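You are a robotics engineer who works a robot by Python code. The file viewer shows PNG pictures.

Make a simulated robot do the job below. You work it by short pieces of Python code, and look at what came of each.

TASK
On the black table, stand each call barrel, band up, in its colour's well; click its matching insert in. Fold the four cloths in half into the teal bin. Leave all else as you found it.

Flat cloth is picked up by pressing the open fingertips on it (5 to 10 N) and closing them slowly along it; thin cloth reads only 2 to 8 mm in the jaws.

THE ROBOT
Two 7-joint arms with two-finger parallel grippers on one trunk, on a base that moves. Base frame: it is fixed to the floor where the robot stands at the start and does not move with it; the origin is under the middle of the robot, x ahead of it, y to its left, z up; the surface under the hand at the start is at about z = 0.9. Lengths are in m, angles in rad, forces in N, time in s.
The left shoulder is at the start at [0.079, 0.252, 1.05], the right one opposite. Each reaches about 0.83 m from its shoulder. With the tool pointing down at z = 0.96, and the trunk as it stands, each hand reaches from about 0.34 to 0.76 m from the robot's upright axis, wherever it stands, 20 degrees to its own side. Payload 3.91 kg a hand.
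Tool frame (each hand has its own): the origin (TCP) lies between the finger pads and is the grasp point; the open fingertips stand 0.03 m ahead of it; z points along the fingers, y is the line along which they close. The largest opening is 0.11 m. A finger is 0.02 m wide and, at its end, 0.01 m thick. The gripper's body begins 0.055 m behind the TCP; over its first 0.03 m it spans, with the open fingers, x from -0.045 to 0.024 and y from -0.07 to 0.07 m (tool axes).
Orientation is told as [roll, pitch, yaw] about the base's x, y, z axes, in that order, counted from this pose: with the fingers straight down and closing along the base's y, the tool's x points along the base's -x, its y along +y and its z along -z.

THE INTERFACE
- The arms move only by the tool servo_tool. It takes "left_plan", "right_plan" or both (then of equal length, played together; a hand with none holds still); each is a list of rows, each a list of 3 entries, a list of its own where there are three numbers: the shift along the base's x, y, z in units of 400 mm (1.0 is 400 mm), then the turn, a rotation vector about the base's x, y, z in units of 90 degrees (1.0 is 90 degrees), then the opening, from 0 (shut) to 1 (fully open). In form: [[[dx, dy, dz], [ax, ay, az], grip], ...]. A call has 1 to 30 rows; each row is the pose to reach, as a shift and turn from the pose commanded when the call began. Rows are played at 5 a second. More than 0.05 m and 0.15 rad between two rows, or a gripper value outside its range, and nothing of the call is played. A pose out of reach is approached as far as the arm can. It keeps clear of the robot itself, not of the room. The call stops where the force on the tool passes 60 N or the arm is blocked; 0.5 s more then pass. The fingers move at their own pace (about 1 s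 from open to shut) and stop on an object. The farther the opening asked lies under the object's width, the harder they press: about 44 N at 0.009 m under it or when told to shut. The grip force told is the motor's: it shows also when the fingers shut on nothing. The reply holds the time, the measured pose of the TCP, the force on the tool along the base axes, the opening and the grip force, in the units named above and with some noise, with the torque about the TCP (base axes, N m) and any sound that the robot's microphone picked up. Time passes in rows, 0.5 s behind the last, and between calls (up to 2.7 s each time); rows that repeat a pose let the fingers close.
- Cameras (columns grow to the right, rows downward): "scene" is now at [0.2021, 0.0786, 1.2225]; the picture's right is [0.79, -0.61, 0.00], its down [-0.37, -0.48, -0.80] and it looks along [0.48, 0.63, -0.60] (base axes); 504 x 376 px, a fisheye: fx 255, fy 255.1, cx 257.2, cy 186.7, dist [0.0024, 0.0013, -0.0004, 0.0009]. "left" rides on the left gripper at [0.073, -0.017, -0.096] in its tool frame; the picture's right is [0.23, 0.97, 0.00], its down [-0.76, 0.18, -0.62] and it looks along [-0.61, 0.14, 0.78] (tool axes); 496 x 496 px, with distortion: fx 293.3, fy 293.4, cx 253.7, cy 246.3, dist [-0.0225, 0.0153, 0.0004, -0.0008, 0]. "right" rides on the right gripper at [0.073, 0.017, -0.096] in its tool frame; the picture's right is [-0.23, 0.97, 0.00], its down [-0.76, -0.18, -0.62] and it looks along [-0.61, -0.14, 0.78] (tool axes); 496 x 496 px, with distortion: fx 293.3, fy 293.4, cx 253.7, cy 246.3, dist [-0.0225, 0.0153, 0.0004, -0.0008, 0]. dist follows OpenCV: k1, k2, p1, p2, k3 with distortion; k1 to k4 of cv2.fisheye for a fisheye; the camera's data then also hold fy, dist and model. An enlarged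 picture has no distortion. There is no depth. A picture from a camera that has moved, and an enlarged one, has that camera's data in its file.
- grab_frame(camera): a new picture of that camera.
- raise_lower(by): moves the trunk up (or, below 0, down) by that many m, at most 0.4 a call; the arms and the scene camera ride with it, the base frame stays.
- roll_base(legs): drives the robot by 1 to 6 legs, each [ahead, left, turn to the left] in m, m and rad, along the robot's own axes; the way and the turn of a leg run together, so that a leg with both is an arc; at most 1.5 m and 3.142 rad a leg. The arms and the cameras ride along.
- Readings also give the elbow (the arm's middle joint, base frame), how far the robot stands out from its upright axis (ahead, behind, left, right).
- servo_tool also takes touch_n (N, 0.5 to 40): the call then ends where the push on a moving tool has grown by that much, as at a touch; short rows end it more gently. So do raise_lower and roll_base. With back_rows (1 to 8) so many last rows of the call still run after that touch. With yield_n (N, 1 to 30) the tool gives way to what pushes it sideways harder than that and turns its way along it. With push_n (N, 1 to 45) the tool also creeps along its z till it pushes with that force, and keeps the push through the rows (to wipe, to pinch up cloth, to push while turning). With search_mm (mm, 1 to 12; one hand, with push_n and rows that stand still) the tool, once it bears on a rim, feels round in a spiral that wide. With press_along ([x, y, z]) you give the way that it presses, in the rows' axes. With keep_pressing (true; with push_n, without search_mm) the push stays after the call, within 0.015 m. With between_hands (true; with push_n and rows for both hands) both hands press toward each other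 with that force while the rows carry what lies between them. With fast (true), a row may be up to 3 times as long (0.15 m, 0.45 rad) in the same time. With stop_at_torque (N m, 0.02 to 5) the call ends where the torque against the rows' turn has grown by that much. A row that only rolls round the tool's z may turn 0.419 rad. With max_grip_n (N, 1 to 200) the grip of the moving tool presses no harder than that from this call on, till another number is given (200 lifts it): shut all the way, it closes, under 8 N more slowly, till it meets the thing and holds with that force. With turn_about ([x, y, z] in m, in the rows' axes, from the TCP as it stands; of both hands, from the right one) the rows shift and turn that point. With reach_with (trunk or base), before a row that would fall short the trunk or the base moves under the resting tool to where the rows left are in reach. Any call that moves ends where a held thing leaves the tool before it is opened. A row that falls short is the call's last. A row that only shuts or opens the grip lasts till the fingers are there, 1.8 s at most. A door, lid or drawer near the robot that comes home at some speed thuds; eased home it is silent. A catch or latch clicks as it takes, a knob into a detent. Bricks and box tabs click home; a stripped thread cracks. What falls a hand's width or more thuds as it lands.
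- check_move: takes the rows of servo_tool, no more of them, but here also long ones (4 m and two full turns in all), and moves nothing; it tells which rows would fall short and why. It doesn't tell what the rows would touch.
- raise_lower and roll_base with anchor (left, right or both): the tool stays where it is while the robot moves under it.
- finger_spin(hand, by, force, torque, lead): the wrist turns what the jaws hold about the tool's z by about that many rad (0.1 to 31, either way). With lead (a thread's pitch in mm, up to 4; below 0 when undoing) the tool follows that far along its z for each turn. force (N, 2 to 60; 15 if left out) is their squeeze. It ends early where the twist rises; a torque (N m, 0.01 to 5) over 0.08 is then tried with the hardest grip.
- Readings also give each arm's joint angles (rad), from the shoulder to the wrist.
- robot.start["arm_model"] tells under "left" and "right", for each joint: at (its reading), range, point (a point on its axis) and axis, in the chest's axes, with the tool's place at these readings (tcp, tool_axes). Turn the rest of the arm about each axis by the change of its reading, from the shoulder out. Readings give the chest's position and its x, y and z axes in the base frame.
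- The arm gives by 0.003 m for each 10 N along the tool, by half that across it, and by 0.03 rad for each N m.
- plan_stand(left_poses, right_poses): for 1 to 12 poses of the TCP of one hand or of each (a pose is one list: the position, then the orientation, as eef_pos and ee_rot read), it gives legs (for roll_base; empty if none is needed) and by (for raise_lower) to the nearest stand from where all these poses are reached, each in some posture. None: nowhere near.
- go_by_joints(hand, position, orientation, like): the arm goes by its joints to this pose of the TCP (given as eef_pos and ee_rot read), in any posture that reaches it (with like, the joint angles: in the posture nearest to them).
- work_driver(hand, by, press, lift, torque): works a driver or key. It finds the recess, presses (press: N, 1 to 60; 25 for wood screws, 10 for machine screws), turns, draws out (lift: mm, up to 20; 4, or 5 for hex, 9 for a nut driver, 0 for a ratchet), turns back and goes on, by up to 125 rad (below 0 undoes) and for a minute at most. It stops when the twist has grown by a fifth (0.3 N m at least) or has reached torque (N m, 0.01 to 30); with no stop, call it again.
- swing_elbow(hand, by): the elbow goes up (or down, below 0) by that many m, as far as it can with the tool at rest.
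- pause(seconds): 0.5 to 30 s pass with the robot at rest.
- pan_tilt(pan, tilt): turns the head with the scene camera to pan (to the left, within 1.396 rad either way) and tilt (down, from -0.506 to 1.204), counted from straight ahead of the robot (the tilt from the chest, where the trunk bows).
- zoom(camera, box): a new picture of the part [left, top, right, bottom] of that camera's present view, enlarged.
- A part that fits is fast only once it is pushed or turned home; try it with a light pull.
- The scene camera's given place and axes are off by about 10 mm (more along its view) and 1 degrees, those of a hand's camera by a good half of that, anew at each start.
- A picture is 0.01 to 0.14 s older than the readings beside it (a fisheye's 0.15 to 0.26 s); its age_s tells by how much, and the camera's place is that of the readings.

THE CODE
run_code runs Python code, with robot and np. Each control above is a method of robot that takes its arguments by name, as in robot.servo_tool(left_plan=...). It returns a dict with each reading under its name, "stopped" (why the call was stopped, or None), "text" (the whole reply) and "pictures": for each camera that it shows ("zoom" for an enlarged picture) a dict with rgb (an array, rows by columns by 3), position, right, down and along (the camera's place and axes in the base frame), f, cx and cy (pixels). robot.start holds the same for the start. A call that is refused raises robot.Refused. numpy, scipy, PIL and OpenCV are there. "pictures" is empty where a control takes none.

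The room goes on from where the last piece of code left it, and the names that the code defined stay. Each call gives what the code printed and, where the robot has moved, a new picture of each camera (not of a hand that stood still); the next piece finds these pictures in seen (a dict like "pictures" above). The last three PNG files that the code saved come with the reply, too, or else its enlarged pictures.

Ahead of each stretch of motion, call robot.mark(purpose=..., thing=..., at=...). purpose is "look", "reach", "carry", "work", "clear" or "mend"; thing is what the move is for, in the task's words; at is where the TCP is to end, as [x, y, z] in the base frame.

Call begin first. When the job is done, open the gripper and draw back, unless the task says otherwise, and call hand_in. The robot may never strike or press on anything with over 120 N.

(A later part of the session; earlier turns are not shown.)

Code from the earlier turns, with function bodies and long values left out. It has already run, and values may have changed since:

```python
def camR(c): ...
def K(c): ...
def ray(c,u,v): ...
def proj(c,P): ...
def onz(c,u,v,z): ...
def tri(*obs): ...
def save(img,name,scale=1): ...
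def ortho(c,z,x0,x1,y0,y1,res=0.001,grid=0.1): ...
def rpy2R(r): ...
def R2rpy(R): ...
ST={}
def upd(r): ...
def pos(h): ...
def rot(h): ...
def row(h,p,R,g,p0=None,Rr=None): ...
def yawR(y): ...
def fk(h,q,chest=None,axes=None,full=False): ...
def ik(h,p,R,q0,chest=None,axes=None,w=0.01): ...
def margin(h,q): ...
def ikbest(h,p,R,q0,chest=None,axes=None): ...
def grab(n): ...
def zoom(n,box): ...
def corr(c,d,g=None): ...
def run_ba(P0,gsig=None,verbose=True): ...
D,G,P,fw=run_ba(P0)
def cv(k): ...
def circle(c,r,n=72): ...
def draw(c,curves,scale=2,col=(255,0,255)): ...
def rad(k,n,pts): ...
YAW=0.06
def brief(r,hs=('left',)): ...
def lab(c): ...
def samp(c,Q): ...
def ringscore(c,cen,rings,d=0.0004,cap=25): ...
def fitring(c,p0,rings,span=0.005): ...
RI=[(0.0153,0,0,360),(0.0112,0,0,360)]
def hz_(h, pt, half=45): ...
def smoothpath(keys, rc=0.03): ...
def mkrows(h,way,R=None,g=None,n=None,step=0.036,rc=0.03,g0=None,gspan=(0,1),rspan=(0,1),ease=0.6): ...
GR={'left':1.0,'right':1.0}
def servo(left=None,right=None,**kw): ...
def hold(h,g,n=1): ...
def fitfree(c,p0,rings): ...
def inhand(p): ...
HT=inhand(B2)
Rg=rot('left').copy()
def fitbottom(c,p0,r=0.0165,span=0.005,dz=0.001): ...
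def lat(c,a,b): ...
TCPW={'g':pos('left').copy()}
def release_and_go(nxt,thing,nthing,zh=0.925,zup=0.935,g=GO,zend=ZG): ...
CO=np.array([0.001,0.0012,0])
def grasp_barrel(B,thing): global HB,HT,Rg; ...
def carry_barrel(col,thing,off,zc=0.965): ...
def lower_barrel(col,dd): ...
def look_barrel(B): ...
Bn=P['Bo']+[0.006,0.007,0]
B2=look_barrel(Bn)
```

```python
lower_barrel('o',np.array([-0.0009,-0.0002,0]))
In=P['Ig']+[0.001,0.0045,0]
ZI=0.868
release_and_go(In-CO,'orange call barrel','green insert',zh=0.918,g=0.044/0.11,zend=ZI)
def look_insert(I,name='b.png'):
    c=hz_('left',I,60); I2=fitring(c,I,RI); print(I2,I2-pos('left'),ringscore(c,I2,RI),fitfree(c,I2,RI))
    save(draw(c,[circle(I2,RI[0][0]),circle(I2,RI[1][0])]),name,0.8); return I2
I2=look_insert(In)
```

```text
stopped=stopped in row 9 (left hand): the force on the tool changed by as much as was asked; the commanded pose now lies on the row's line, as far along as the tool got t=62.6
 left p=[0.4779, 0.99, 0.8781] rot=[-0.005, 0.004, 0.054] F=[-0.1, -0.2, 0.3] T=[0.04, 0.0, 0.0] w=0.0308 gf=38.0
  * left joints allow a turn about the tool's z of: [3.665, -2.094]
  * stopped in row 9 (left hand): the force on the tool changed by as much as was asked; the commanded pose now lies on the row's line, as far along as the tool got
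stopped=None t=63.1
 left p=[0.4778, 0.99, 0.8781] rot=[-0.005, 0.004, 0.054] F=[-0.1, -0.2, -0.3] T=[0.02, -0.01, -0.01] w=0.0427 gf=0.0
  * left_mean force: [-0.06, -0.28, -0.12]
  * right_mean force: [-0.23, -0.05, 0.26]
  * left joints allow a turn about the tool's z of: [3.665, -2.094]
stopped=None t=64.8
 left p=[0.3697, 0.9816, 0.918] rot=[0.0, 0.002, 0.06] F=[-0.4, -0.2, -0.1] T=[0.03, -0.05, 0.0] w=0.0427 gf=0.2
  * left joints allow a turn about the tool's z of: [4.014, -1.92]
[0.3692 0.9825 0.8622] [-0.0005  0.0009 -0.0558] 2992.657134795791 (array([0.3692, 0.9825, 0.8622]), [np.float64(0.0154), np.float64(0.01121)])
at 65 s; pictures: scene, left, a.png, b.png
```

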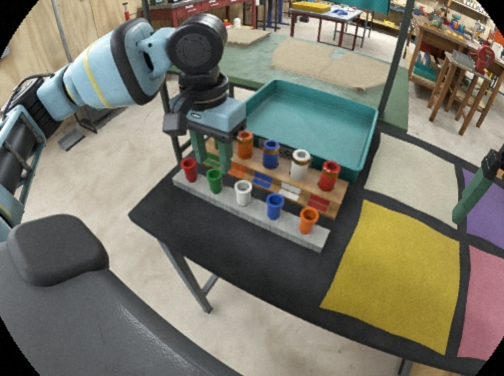

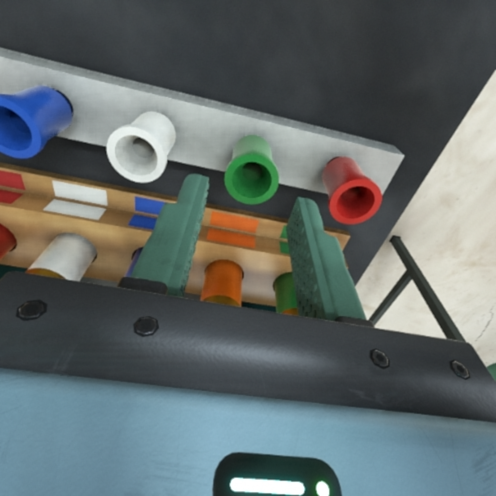

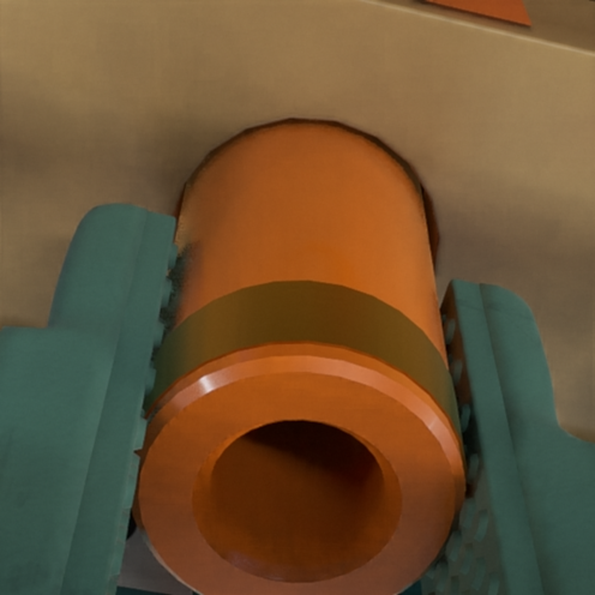

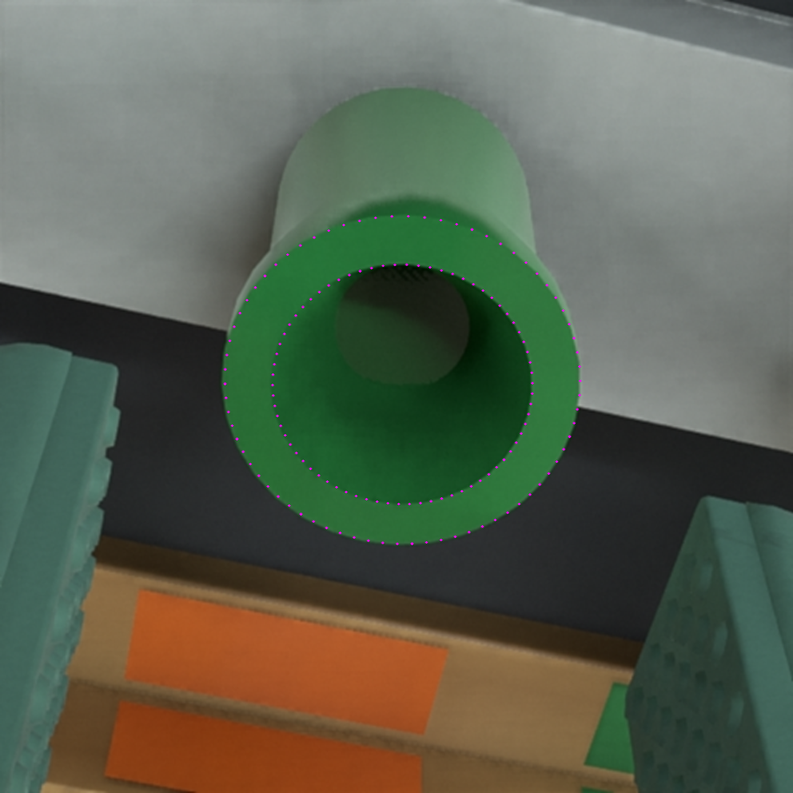

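```python
ZI=0.866
RI=[(0.0154,0,0,360),(0.0112,0,0,360)]
def grasp_insert(I,thing):
    global HT,Rg
    t=I-CO
    robot.mark(purpose='reach',thing=thing,at=[float(t[0]),float(t[1]),ZI])
    r=servo(mkrows('left',[[t[0],t[1],0.90],[t[0],t[1],ZI]],yawR(YAW),n=4,rc=0.01)); brief(r)
    c=hz_('left',I,60); I2=fitring(c,I,RI,0.004); sc_=ringscore(c,I2,RI); print('before grip',I2-pos('left'),sc_)
    if sc_<1200 or np.linalg.norm((I2-CO-pos('left'))[:2])>0.003:
        save(draw(c,[circle(I2,0.0154),circle(I2,0.0112)]),'a.png'); raise RuntimeError('insert not where expected')
    r=servo(hold('left',0.15)); brief(r)
    c=hz_('left',I,60); I2=fitring(c,I2,RI,0.003); print('held',I2-pos('left'))
    save(draw(c,[circle(I2,0.0154),circle(I2,0.0112)]),'b.png',0.6)
    HT=inhand(I2); Rg=rot('left').copy()
    assert 0.024<ST['left_gripper_width']<0.032
def carry_insert(col,thing,zc=0.972,zh=0.96):
    t=TCPW[col]+[0.0005,0,0]; p=pos('left')
    robot.mark(purpose='carry',thing=thing,at=[float(t[0]),float(t[1]),0.924])
    rows=[row('left',p+[0,0,dz],Rg,GR['left']) for dz in (0.008,0.022)]
    ST_=dict(ST); ST['left_eef_pos']=list(p+[0,0,0.022])
    rest=mkrows('left',[[p[0],p[1],zc],[t[0],t[1],zc],[t[0],t[1],zh]],Rg,rc=[0.018,0.011],step=0.03,ease=0.4)
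    ST.update(ST_)
    for q in rest: q[0][2]+=0.022/0.4
    r=servo(rows+rest); brief(r)
grasp_insert(I2+[0.001,0.0005,0],'green insert')
carry_insert('g','green insert')
Bt=np.r_[TCPW['g'][:2]+CO[:2],0.880]
cL=hz_('left',Bt+[0,0,0.015],60); s=hz_('scene',Bt+[0,0,0.03],42)
save(np.hstack([draw(cL,[]),draw(s,[])[:992]]),'a.png')
```

```text
stopped=None t=66.1
 left p=[0.3692, 0.9816, 0.8661] rot=[0.002, 0.003, 0.06] F=[-0.1, -0.4, -0.1] T=[0.04, -0.01, 0.0] w=0.0427 gf=0.0
  * left joints allow a turn about the tool's z of: [4.014, -1.92]
before grip [ 0.0018  0.0017 -0.0039] 3060.875908909611
stopped=None t=66.6
 left p=[0.3692, 0.9816, 0.8659] rot=[0.002, 0.002, 0.06] F=[-0.1, -0.2, 0.0] T=[0.02, -0.01, 0.0] w=0.0283 gf=44.1
  * left_mean force: [-0.04, -0.18, -0.08]
  * right_mean force: [-0.1, -0.12, 0.34]
  * left joints allow a turn about the tool's z of: [4.014, -1.92]
held [ 0.0017  0.0012 -0.0037]
stopped=None t=69.0
 left p=[0.4747, 1.0527, 0.9599] rot=[-0.002, 0.0, 0.066] F=[0.0, -0.5, -0.7] T=[0.05, 0.0, 0.0] w=0.0283 gf=44.0
  * left joints allow a turn about the tool's z of: [3.491, -2.269]
at 69 s; pictures: scene, left, b.png, a.png
```

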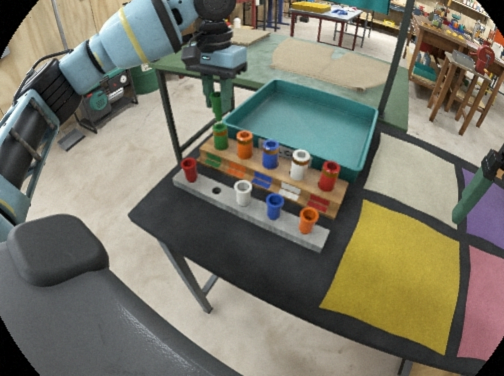

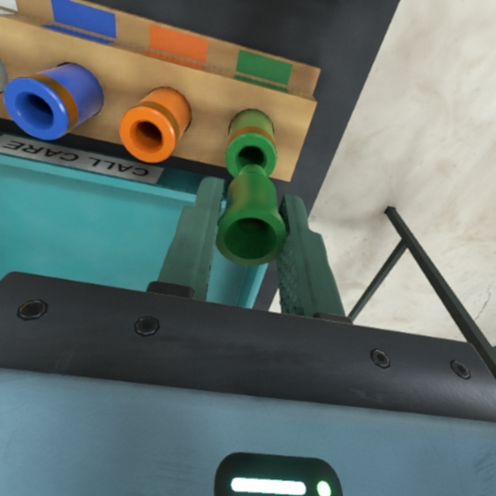

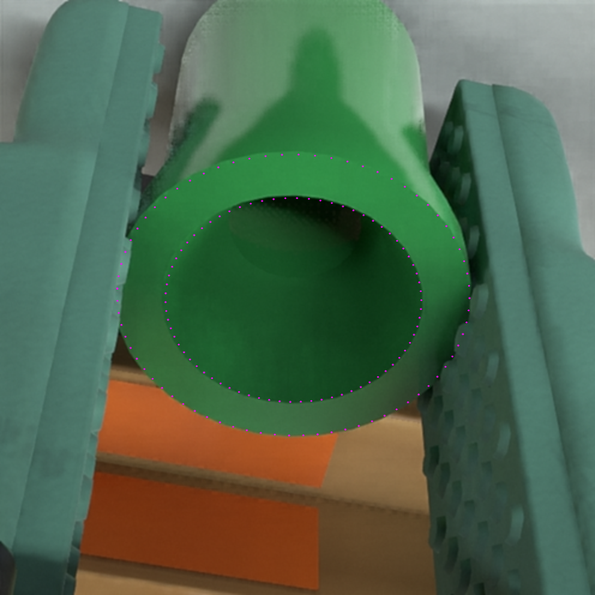

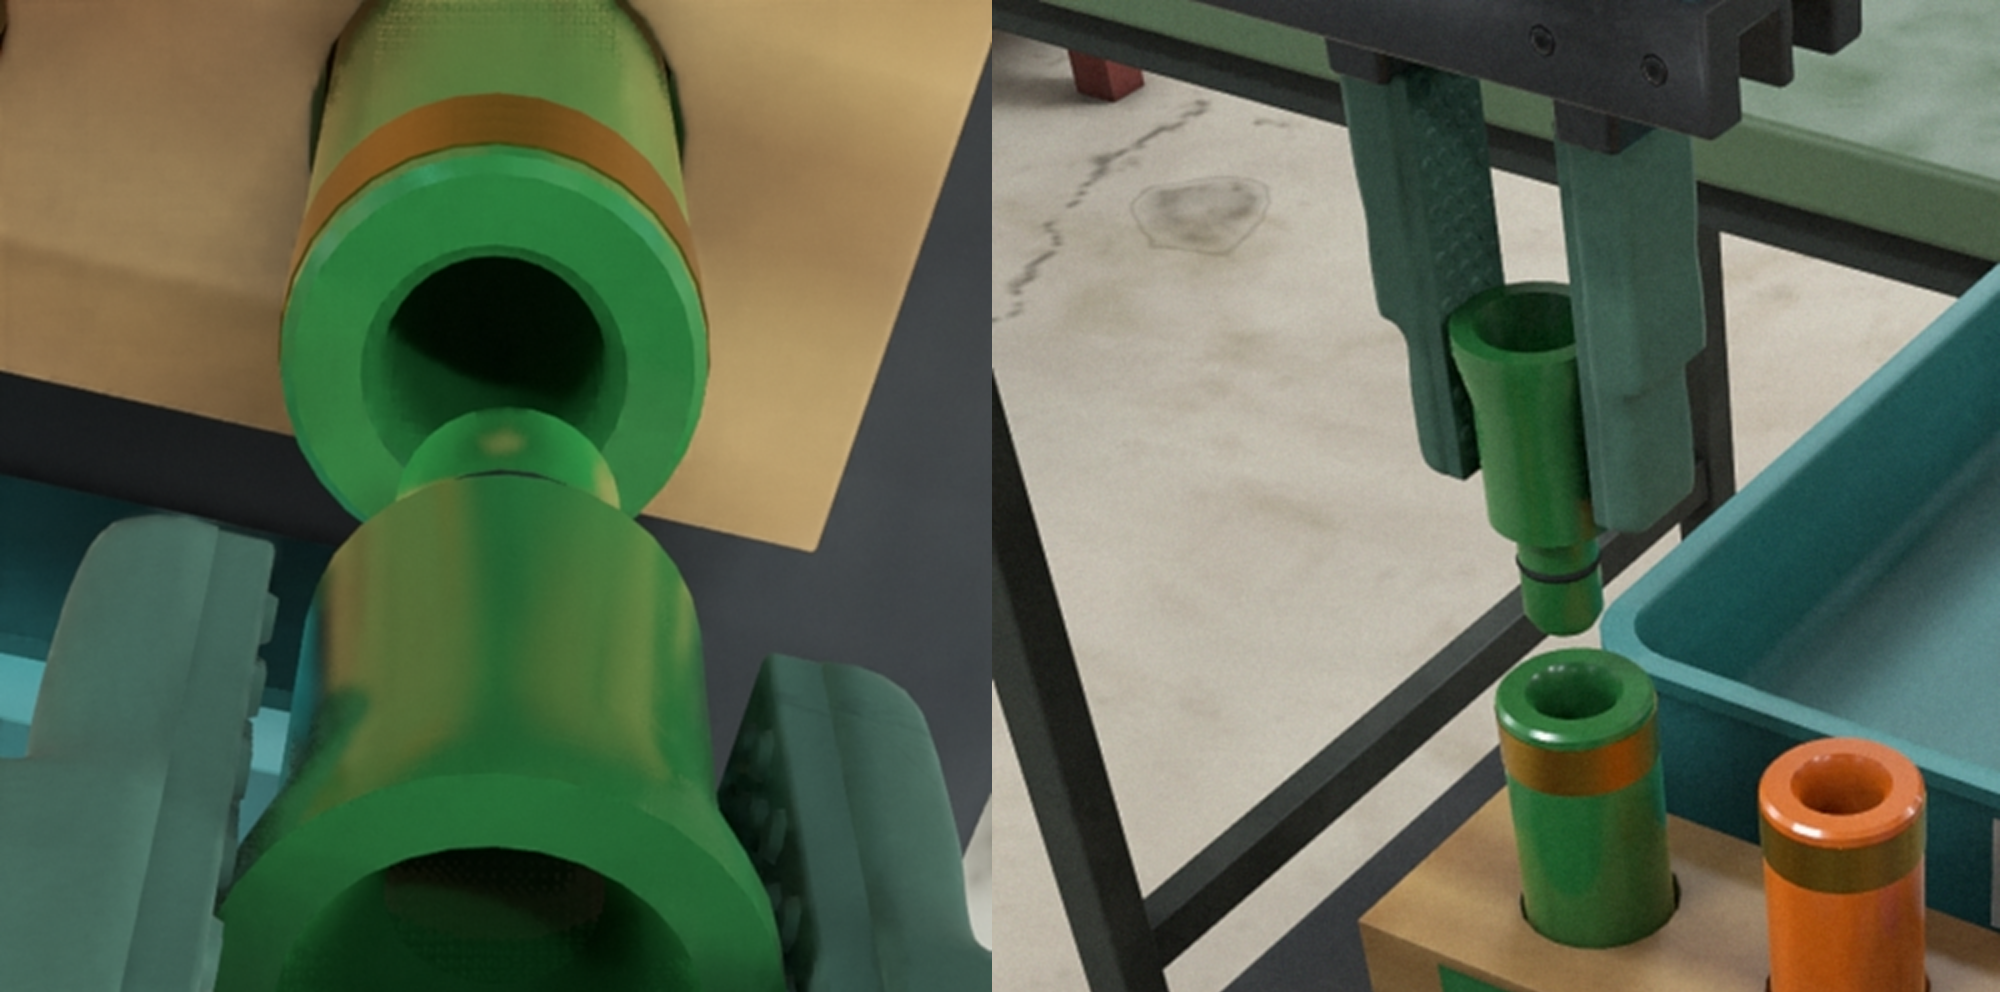

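```python
top=pos('left')+rot('left')@HT; ax=rot('left')@Rg.T@np.array([0,0,-1.])
BL=fitring(cL,Bt,[(0.0103,0,60,300),(0.0167,-0.0012,80,280)],0.003); print('barrel left',BL)
Bs=fitring(s,np.r_[P['Wg'][:2],0.880],[(0.0103,0,0,360),(0.0156,0,-20,100),(0.0167,-0.0012,150,290)],0.004); print('barrel scene',Bs)
d=Bs-BL
cur=lambda t:[circle(t,0.0154,48),circle(t+ax*0.040,0.0128,48),circle(t+ax*0.060,0.008,48)]
save(np.hstack([draw(cL,cur(top)+[circle(BL,0.0103)]),draw(s,cur(top+d)+[circle(Bs,0.0103)])[:992]]),'a.png')
print(top,top+ax*0.06-BL)
```

```text
barrel left [0.4726 1.0518 0.88  ]
barrel scene [0.4761 1.0482 0.88  ]
[0.4764 1.0539 0.9562] [0.0039 0.0018 0.0162]
at 69 s; pictures: a.png
```

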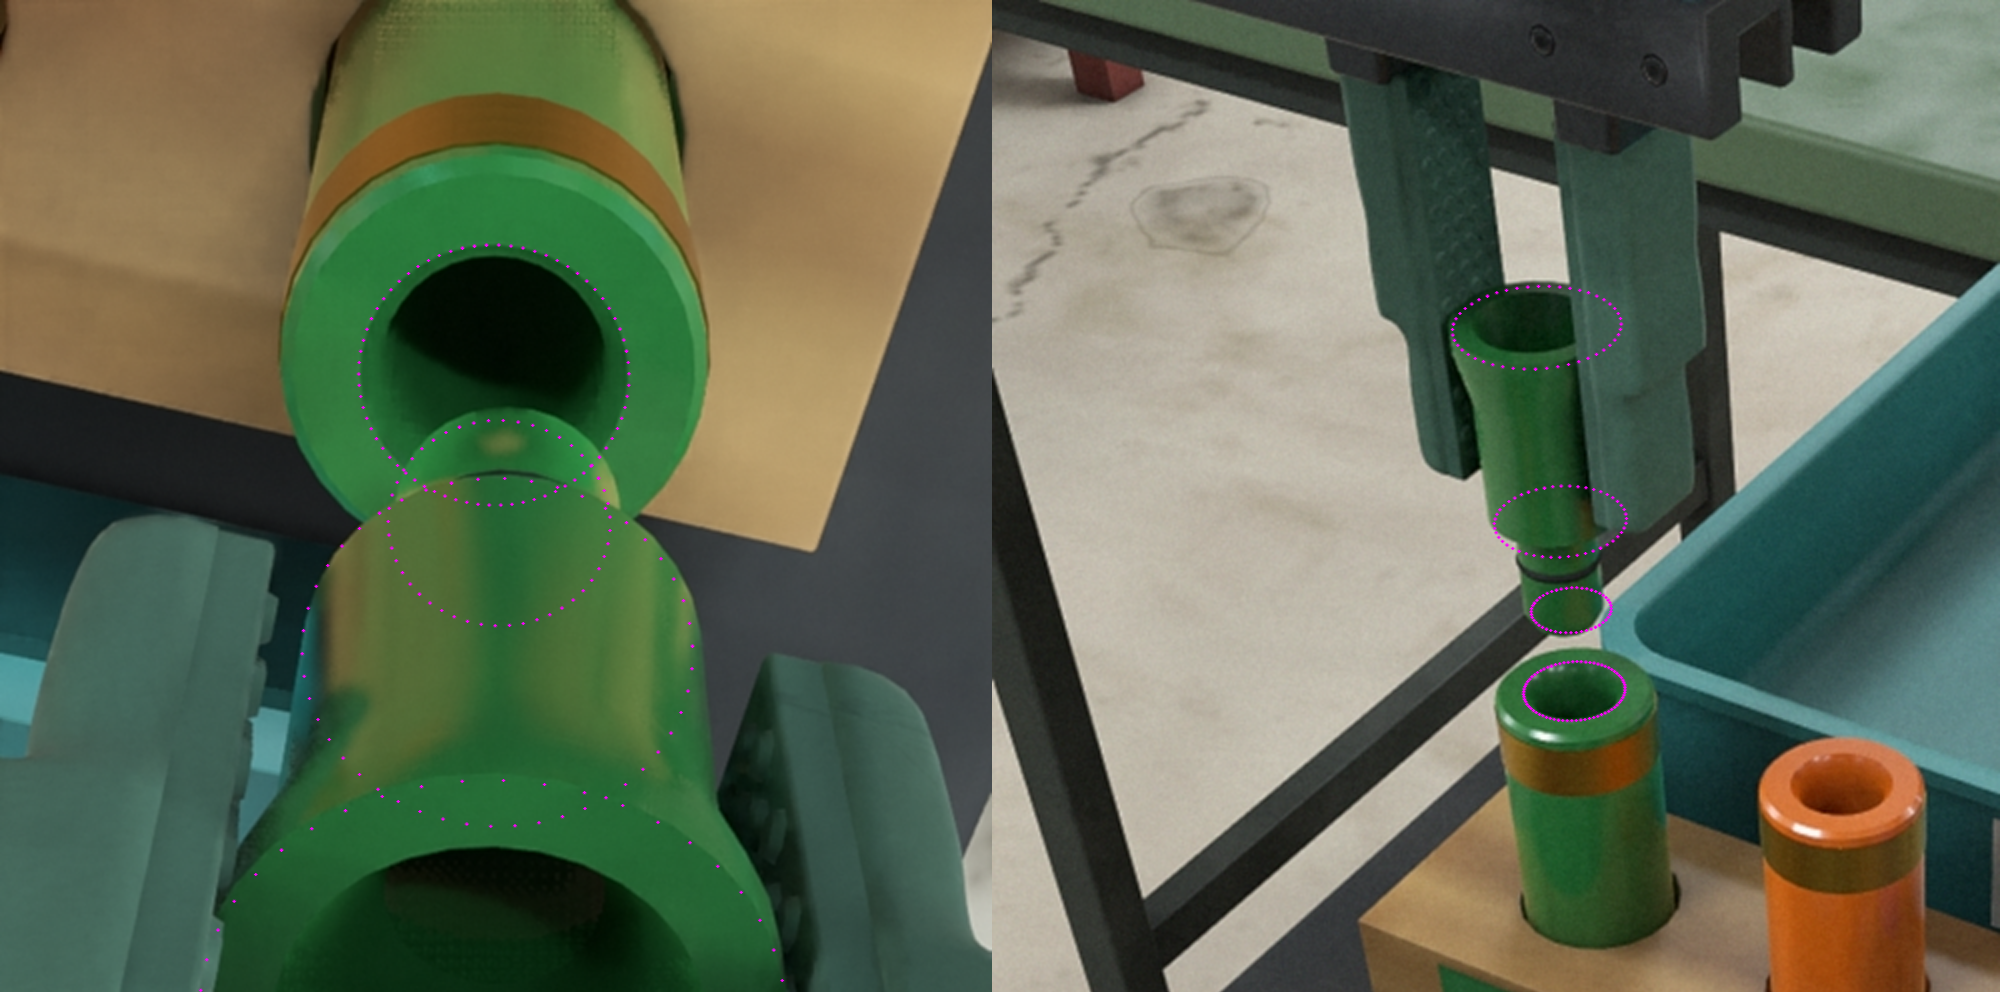

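```python
p=pos('left'); q=p+[-0.0018,-0.0016,0]
robot.mark(purpose='work',thing='green insert',at=[float(q[0]),float(q[1]),0.924])
rows=[row('left',[q[0],q[1],z],Rg,GR['left']) for z in np.arange(p[2]-0.004,0.9195,-0.004)]
r=servo(rows,touch_n=5); brief(r)
def two(pt):
    cL=hz_('left',pt,60); s=hz_('scene',pt,42)
    save(np.hstack([draw(cL,[]),draw(s,[])[:992]]),'a.png',0.75); return cL,s
cL,s=two(Bt+[0,0,0.01])
```

```text
stopped=stopped in row 10 (left hand): the force on the tool changed by as much as was asked; the commanded pose now lies on the row's line, as far along as the tool got t=71.9
 left p=[0.473, 1.0507, 0.9229] rot=[0.007, 0.003, 0.057] F=[-0.2, -0.2, 0.7] T=[0.02, -0.02, 0.01] w=0.0283 gf=44.1
  * left joints allow a turn about the tool's z of: [3.491, -2.269]
  * stopped in row 10 (left hand): the force on the tool changed by as much as was asked; the commanded pose now lies on the row's line, as far along as the tool got
at 72 s; pictures: scene, left, a.png
```

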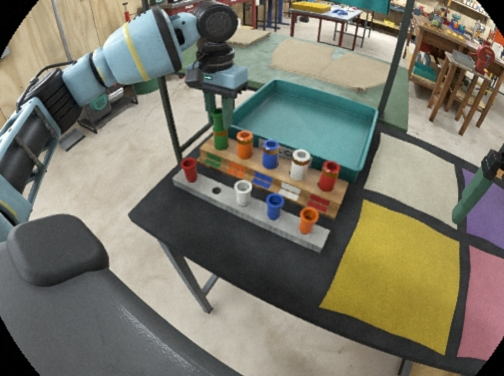

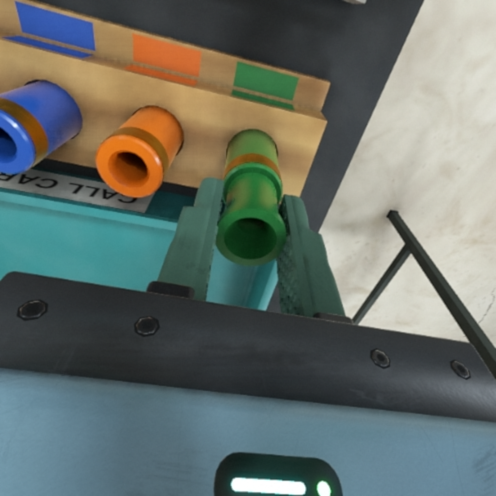

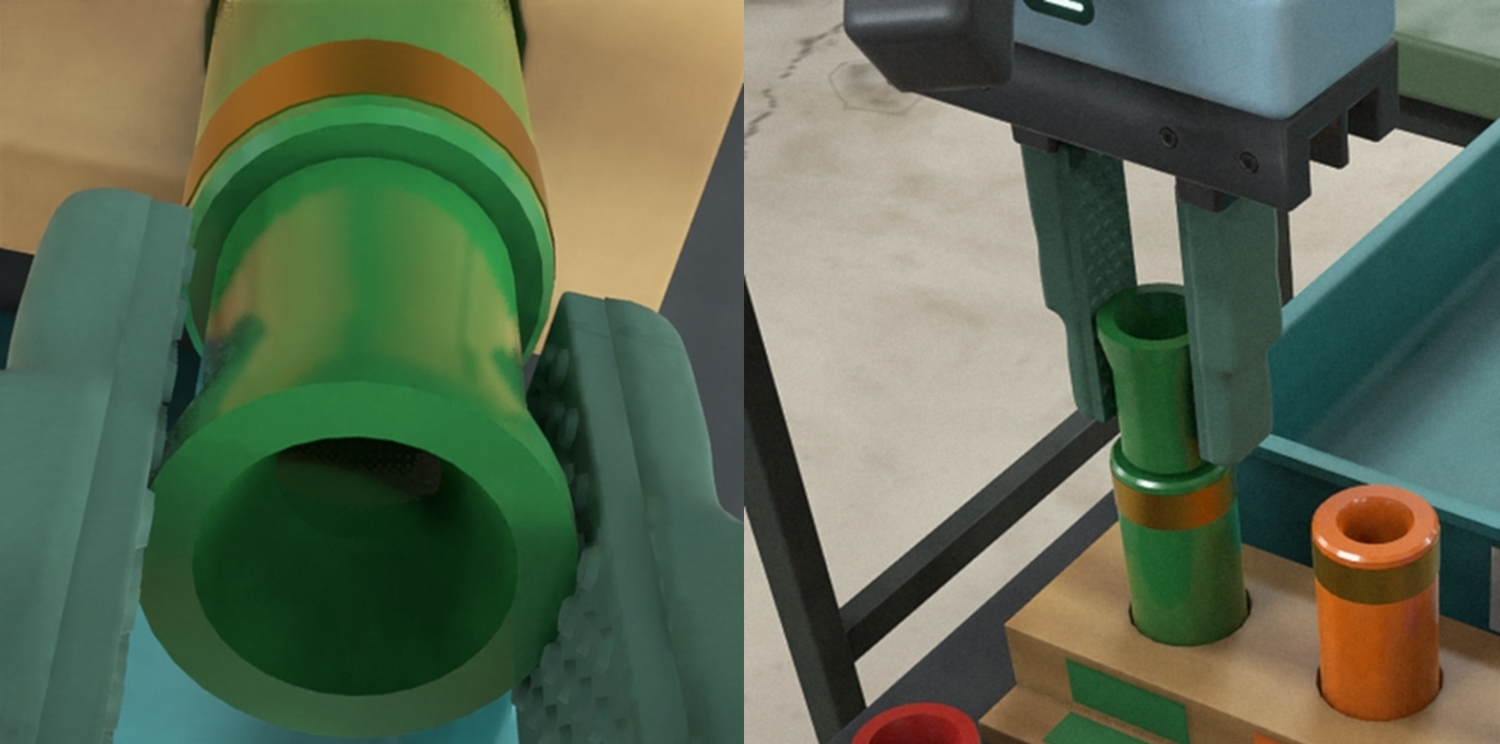

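```python
r=servo(hold('left',GR['left'],6),push_n=25); brief(r); print(r['text'][-600:])
cL,s=two(Bt+[0,0,0.01])
print(inhand(fitring(cL,pos('left')+rot('left')@HT,RI,0.002)),HT)
```

```text
stopped=None t=73.2
 left p=[0.4726, 1.0503, 0.9218] rot=[0.007, -0.005, 0.058] F=[-0.9, 2.9, 25.3] T=[0.06, 0.09, -0.01] w=0.0283 gf=43.8
  * left_mean force: [-0.55, 1.81, 17.66]
  * right_mean force: [0.1, -0.14, 0.16]
  * left joints allow a turn about the tool's z of: [3.491, -2.269]
  * heard: snap
, 0.1]
right_mean force: [0.1, -0.14, 0.16]
right_wrist_torque: [0.04, 0.01, 0.0]
right_gripper_width: 0.1099
right_grip_force: 0.1
right_joint angles: [2.457, 0.599, -1.438, 1.852, -1.229, 1.789, -1.831]
right_elbow: [0.266, 0.2698, 1.1441]
left joints allow a turn about the tool's z of: [3.491, -2.269]
trunk travel left (down, up): [-0.312, 0.202]
robot x, y, heading: [-0.091, 0.6849, -0.002]
stands out: [0.61, 0.32, 0.58, 0.48]
chest position: [-0.029, 0.6839, 1.0613]
chest axes: [[0.84, 0.0004, -0.5426], [0.0, 1.0, 0.0008], [0.5426, -0.0006, 0.84]]
head pan, tilt: [0.55, 0.852]
heard: snap
[-0.002   0.001   0.0037] [-0.0018  0.0011  0.0037]
at 73 s; pictures: scene, a.png
```

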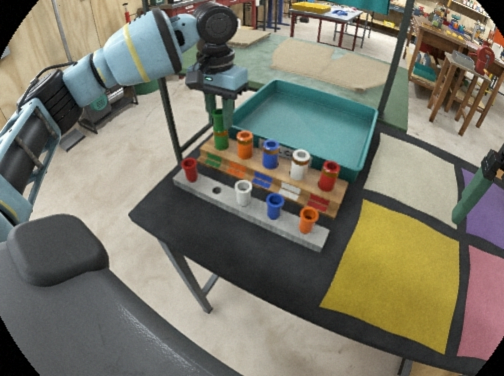

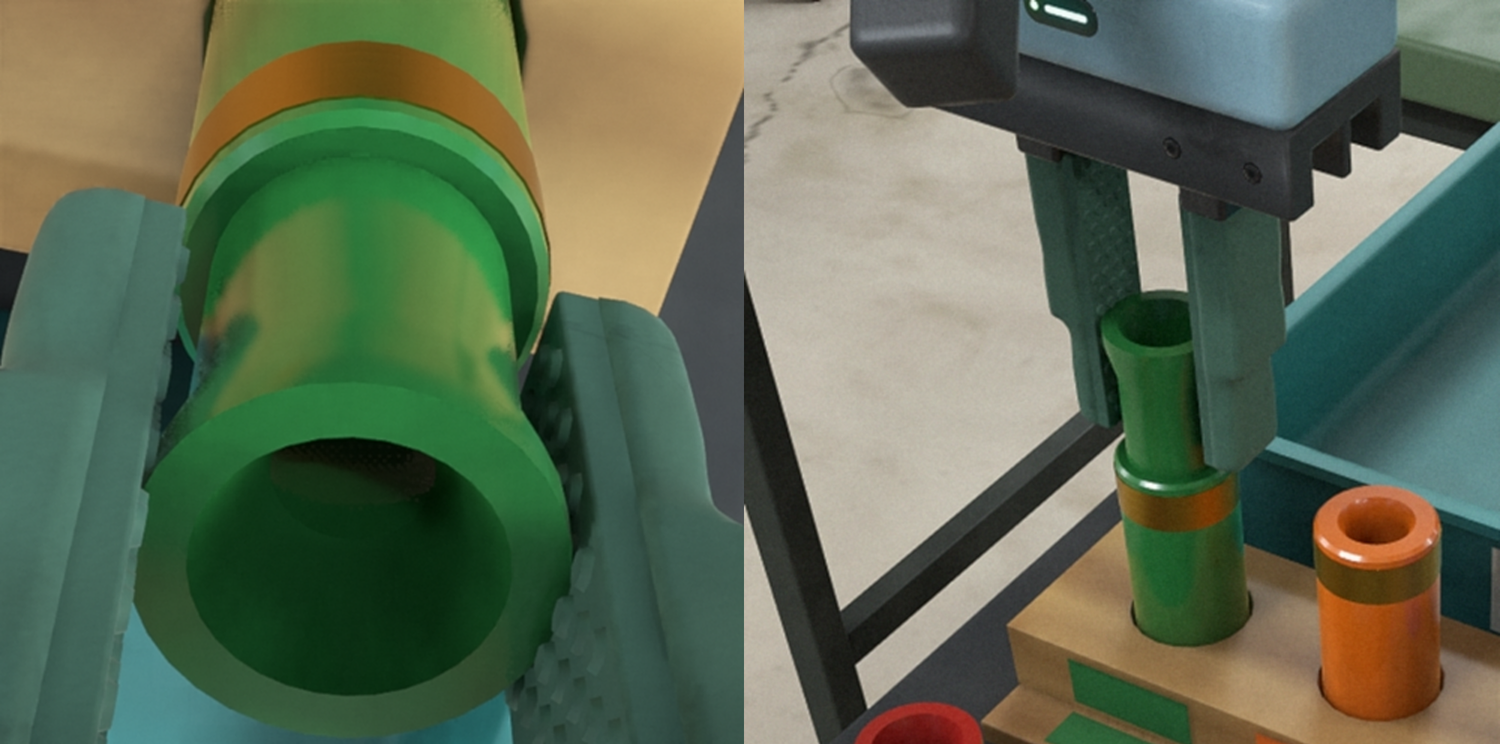

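```python
def rel(h,ds,g=None): return [[[d[0]/0.4,d[1]/0.4,d[2]/0.4],[0,0,0],float(GR[h] if g is None else g)] for d in ds]
r=servo(rel('left',[(0,0,0.006),(0,0,0.011)])); brief(r)
cL,s=two(Bt+[0,0,0.01])
```

```text
stopped=None t=73.8
 left p=[0.4731, 1.05, 0.9219] rot=[0.007, 0.0, 0.058] F=[-0.5, -0.3, 4.3] T=[-0.02, -0.03, 0.01] w=0.0283 gf=43.7
  * left joints allow a turn about the tool's z of: [3.491, -2.269]
at 74 s; pictures: scene, a.png
```

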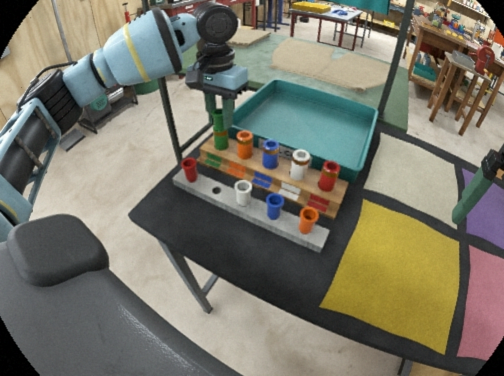

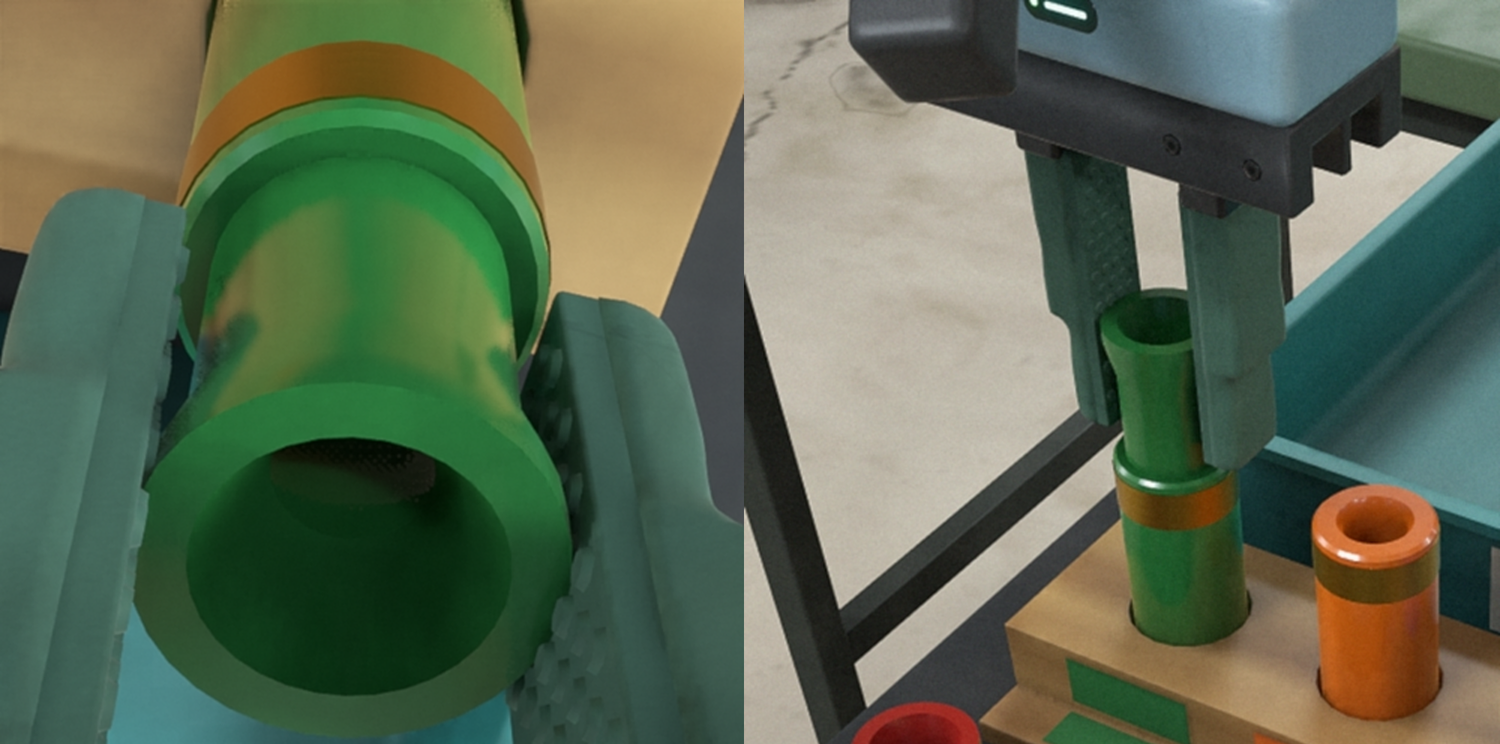

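```python
r=servo(rel('left',[(0,0,0.0035),(0,0,0.007)])); brief(r)
cL,s=two(Bt+[0,0,0.01])
```

```text
stopped=None t=74.5
 left p=[0.4727, 1.0505, 0.9262] rot=[0.007, 0.003, 0.058] F=[0.0, 0.0, -1.1] T=[0.0, 0.01, 0.0] w=0.0283 gf=44.3
  * left joints allow a turn about the tool's z of: [3.491, -2.269]
at 75 s; pictures: scene, left, a.png
```

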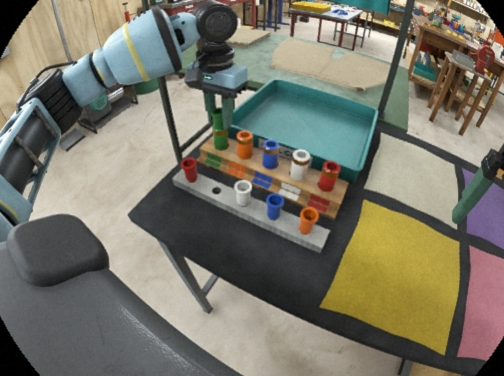

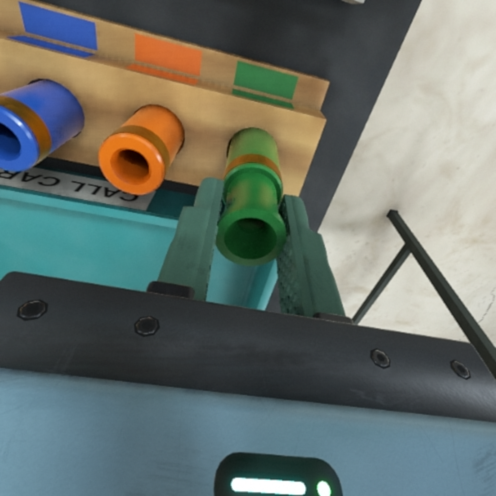

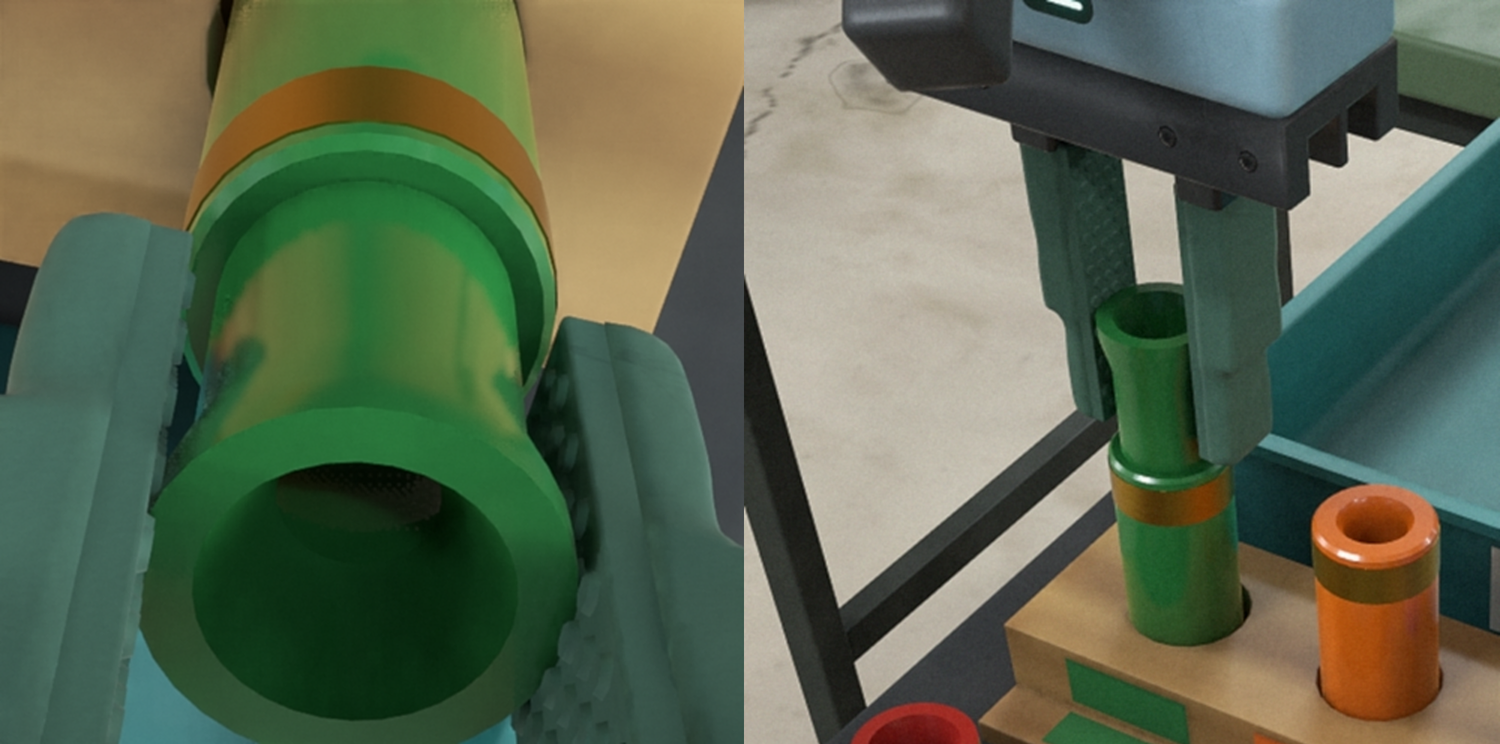

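```python
def setdown_and_go(nxt,thing,nthing,dz=0.0055):
    r=servo(rel('left',[(0,0,-dz/2),(0,0,-dz)])); brief(r)
    p=pos('left'); zup=0.968
    robot.mark(purpose='clear',thing=thing,at=[float(p[0]),float(p[1]),zup])
    r=servo(hold('left',0.044/0.11)); brief(r)
    if nxt is None: return
    robot.mark(purpose='reach',thing=nthing,at=[float(nxt[0]),float(nxt[1]),ZI])
    L=mkrows('left',[[p[0],p[1],zup],[nxt[0],nxt[1],zup-0.008],[nxt[0],nxt[1],0.915]],yawR(YAW),rc=[0.014,0.04],step=0.03)
    r=servo(L); brief(r)
In=P['Ir']+[-0.001,0.0035,0]
setdown_and_go(In-CO,'green insert','red insert')
I2=look_insert(In)
s=hz_('scene',Bt+[0,0,0.0],42); save(s['rgb'],'a.png',1.5)
```

```text
stopped=None t=75.2
 left p=[0.473, 1.0506, 0.922] rot=[0.007, 0.002, 0.058] F=[-0.2, 0.1, 1.1] T=[0.02, -0.01, 0.0] w=0.0283 gf=43.8
  * left joints allow a turn about the tool's z of: [3.491, -2.269]
stopped=None t=75.8
 left p=[0.4731, 1.0505, 0.9207] rot=[0.009, 0.002, 0.058] F=[-0.2, -0.1, -0.2] T=[0.0, -0.03, 0.0] w=0.0444 gf=0.1
  * left_mean force: [-0.23, 0.0, 0.46]
  * right_mean force: [0.09, -0.32, 0.08]
  * left joints allow a turn about the tool's z of: [3.491, -2.269]
stopped=None t=77.6
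 left p=[0.3635, 1.0427, 0.9149] rot=[0.002, -0.002, 0.057] F=[-0.1, -0.2, -0.3] T=[0.03, -0.01, 0.01] w=0.0444 gf=0.0
  * left joints allow a turn about the tool's z of: [3.84, -2.094]
[0.3644 1.0445 0.8623] [ 0.0009  0.0018 -0.0526] 2983.422419361159 (array([0.3644, 1.0444, 0.8623]), [np.float64(0.01541), np.float64(0.01121)])
at 78 s; pictures: scene, left, b.png, a.png
```

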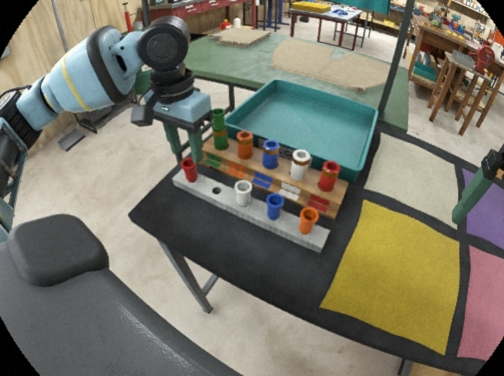

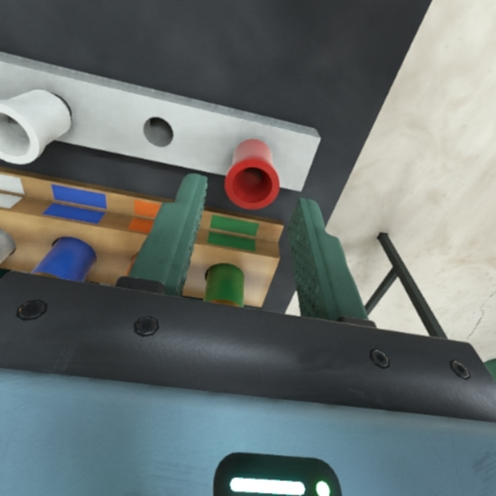

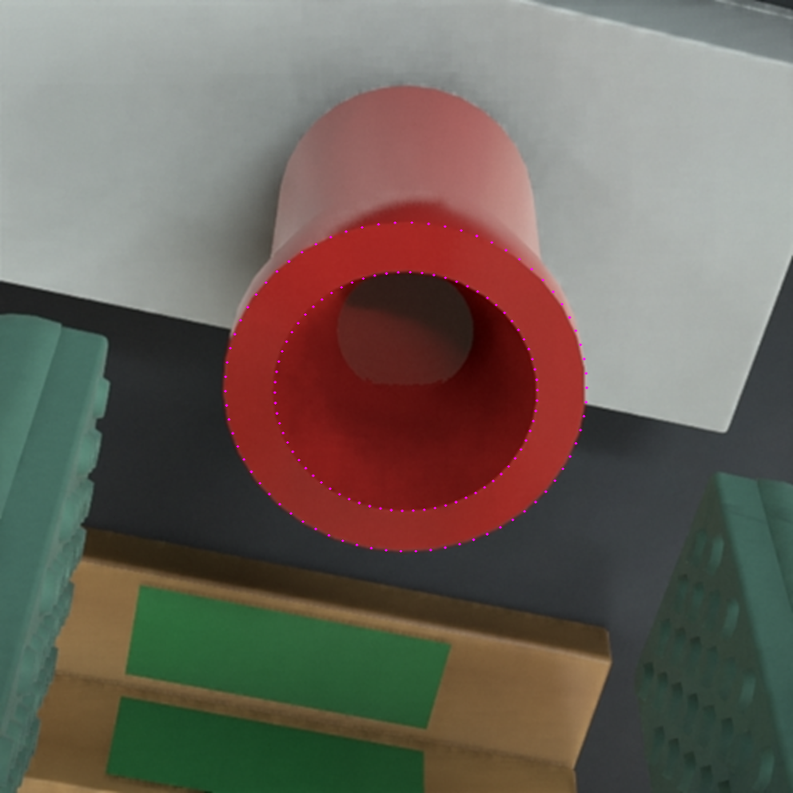

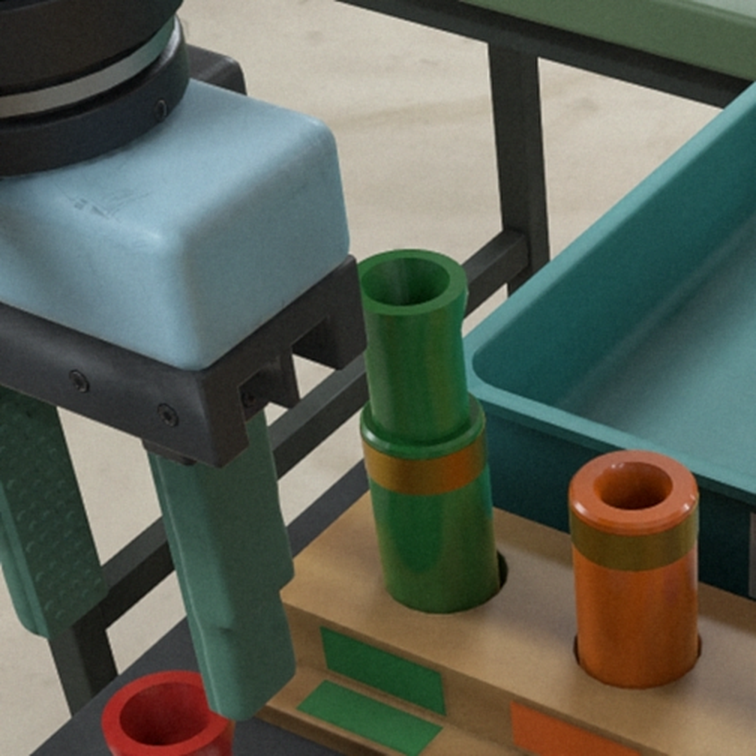

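```python
def align_insert(col):
    global Bt
    Bt=np.r_[TCPW[col][:2]+CO[:2]+[-0.001,0],0.880]
    cL=hz_('left',Bt+[0,0,0.012],60); s=hz_('scene',Bt+[0,0,0.03],42)
    top=pos('left')+rot('left')@HT; ax=rot('left')@Rg.T@np.array([0,0,-1.])
    BL=fitring(cL,Bt,[(0.0103,0,60,300),(0.0167,-0.0012,80,280)],0.005)
    tip=top+ax*0.060
    tL=fitring(cL,tip+[-0.001,0,0],[(0.008,0,125,265)],0.002)
    d=s['position']-Bt; a=np.degrees(np.arctan2(d[1],d[0]))
    Bs=fitring(s,np.r_[P['W'+col][:2],0.880],[(0.0103,0,0,360),(0.0156,0,a+120,a+240),(0.0167,-0.0012,a-70,a+70)],0.004)
    ts=fitring(s,tip+Bs-BL,[(0.008,0,a-70,a+70),(0.008,0.004,a-100,a-80),(0.008,0.004,a+80,a+100)],0.004)
    n1,e1=lat(s,Bs,ts)
    dd=(BL-tL)*[1,1,0]+[0.0014,0.0003,0]
    print('model',BL-tip,'tipfit-model',tL-tip,'-> dd',dd); print('scene',Bs-ts,'lateral',n1,round(e1,4),'dd predicts',round(float(n1@dd[:2]),4))
    save(np.hstack([draw(cL,[circle(BL,0.0103),circle(tL,0.008,36)]),draw(s,[circle(Bs,0.0103,36),circle(ts,0.008,24)])[:992]]),'a.png',0.75)
    return dd
grasp_insert(I2+[0.0012,0.0003,0],'red insert')
carry_insert('r','red insert')
dd=align_insert('r')
```

```text
stopped=None t=78.9
 left p=[0.3644, 1.0442, 0.8658] rot=[-0.007, 0.002, 0.059] F=[0.0, -0.5, -0.1] T=[0.06, 0.01, 0.0] w=0.0444 gf=0.1
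  * left joints allow a turn about the tool's z of: [3.84, -2.094]
before grip [ 0.0018  0.0007 -0.0035] 2798.8474270472893
stopped=None t=79.4
 left p=[0.3645, 1.0442, 0.8658] rot=[-0.007, 0.002, 0.059] F=[-0.2, -0.2, -0.1] T=[0.04, -0.02, 0.0] w=0.0283 gf=43.9
  * left_mean force: [-0.2, -0.19, -0.1]
  * right_mean force: [-0.01, -0.2, 0.18]
  * left joints allow a turn about the tool's z of: [3.84, -2.094]
held [ 0.0015  0.001  -0.0035]
stopped=None t=82.6
 left p=[0.4929, 0.8037, 0.9596] rot=[-0.002, 0.004, 0.057] F=[-0.6, -0.4, -0.5] T=[0.05, -0.08, 0.0] w=0.0283 gf=44.1
  * left joints allow a turn about the tool's z of: [4.014, -1.92]
model [-0.0017 -0.0003 -0.0161] tipfit-model [-0.0013 -0.0004  0.    ] -> dd [0.001  0.0004 0.    ]
scene [-0.0024 -0.0024 -0.0161] lateral [-0.1628  0.9867] -0.002 dd predicts 0.0002
at 83 s; pictures: scene, left, b.png, a.png
```

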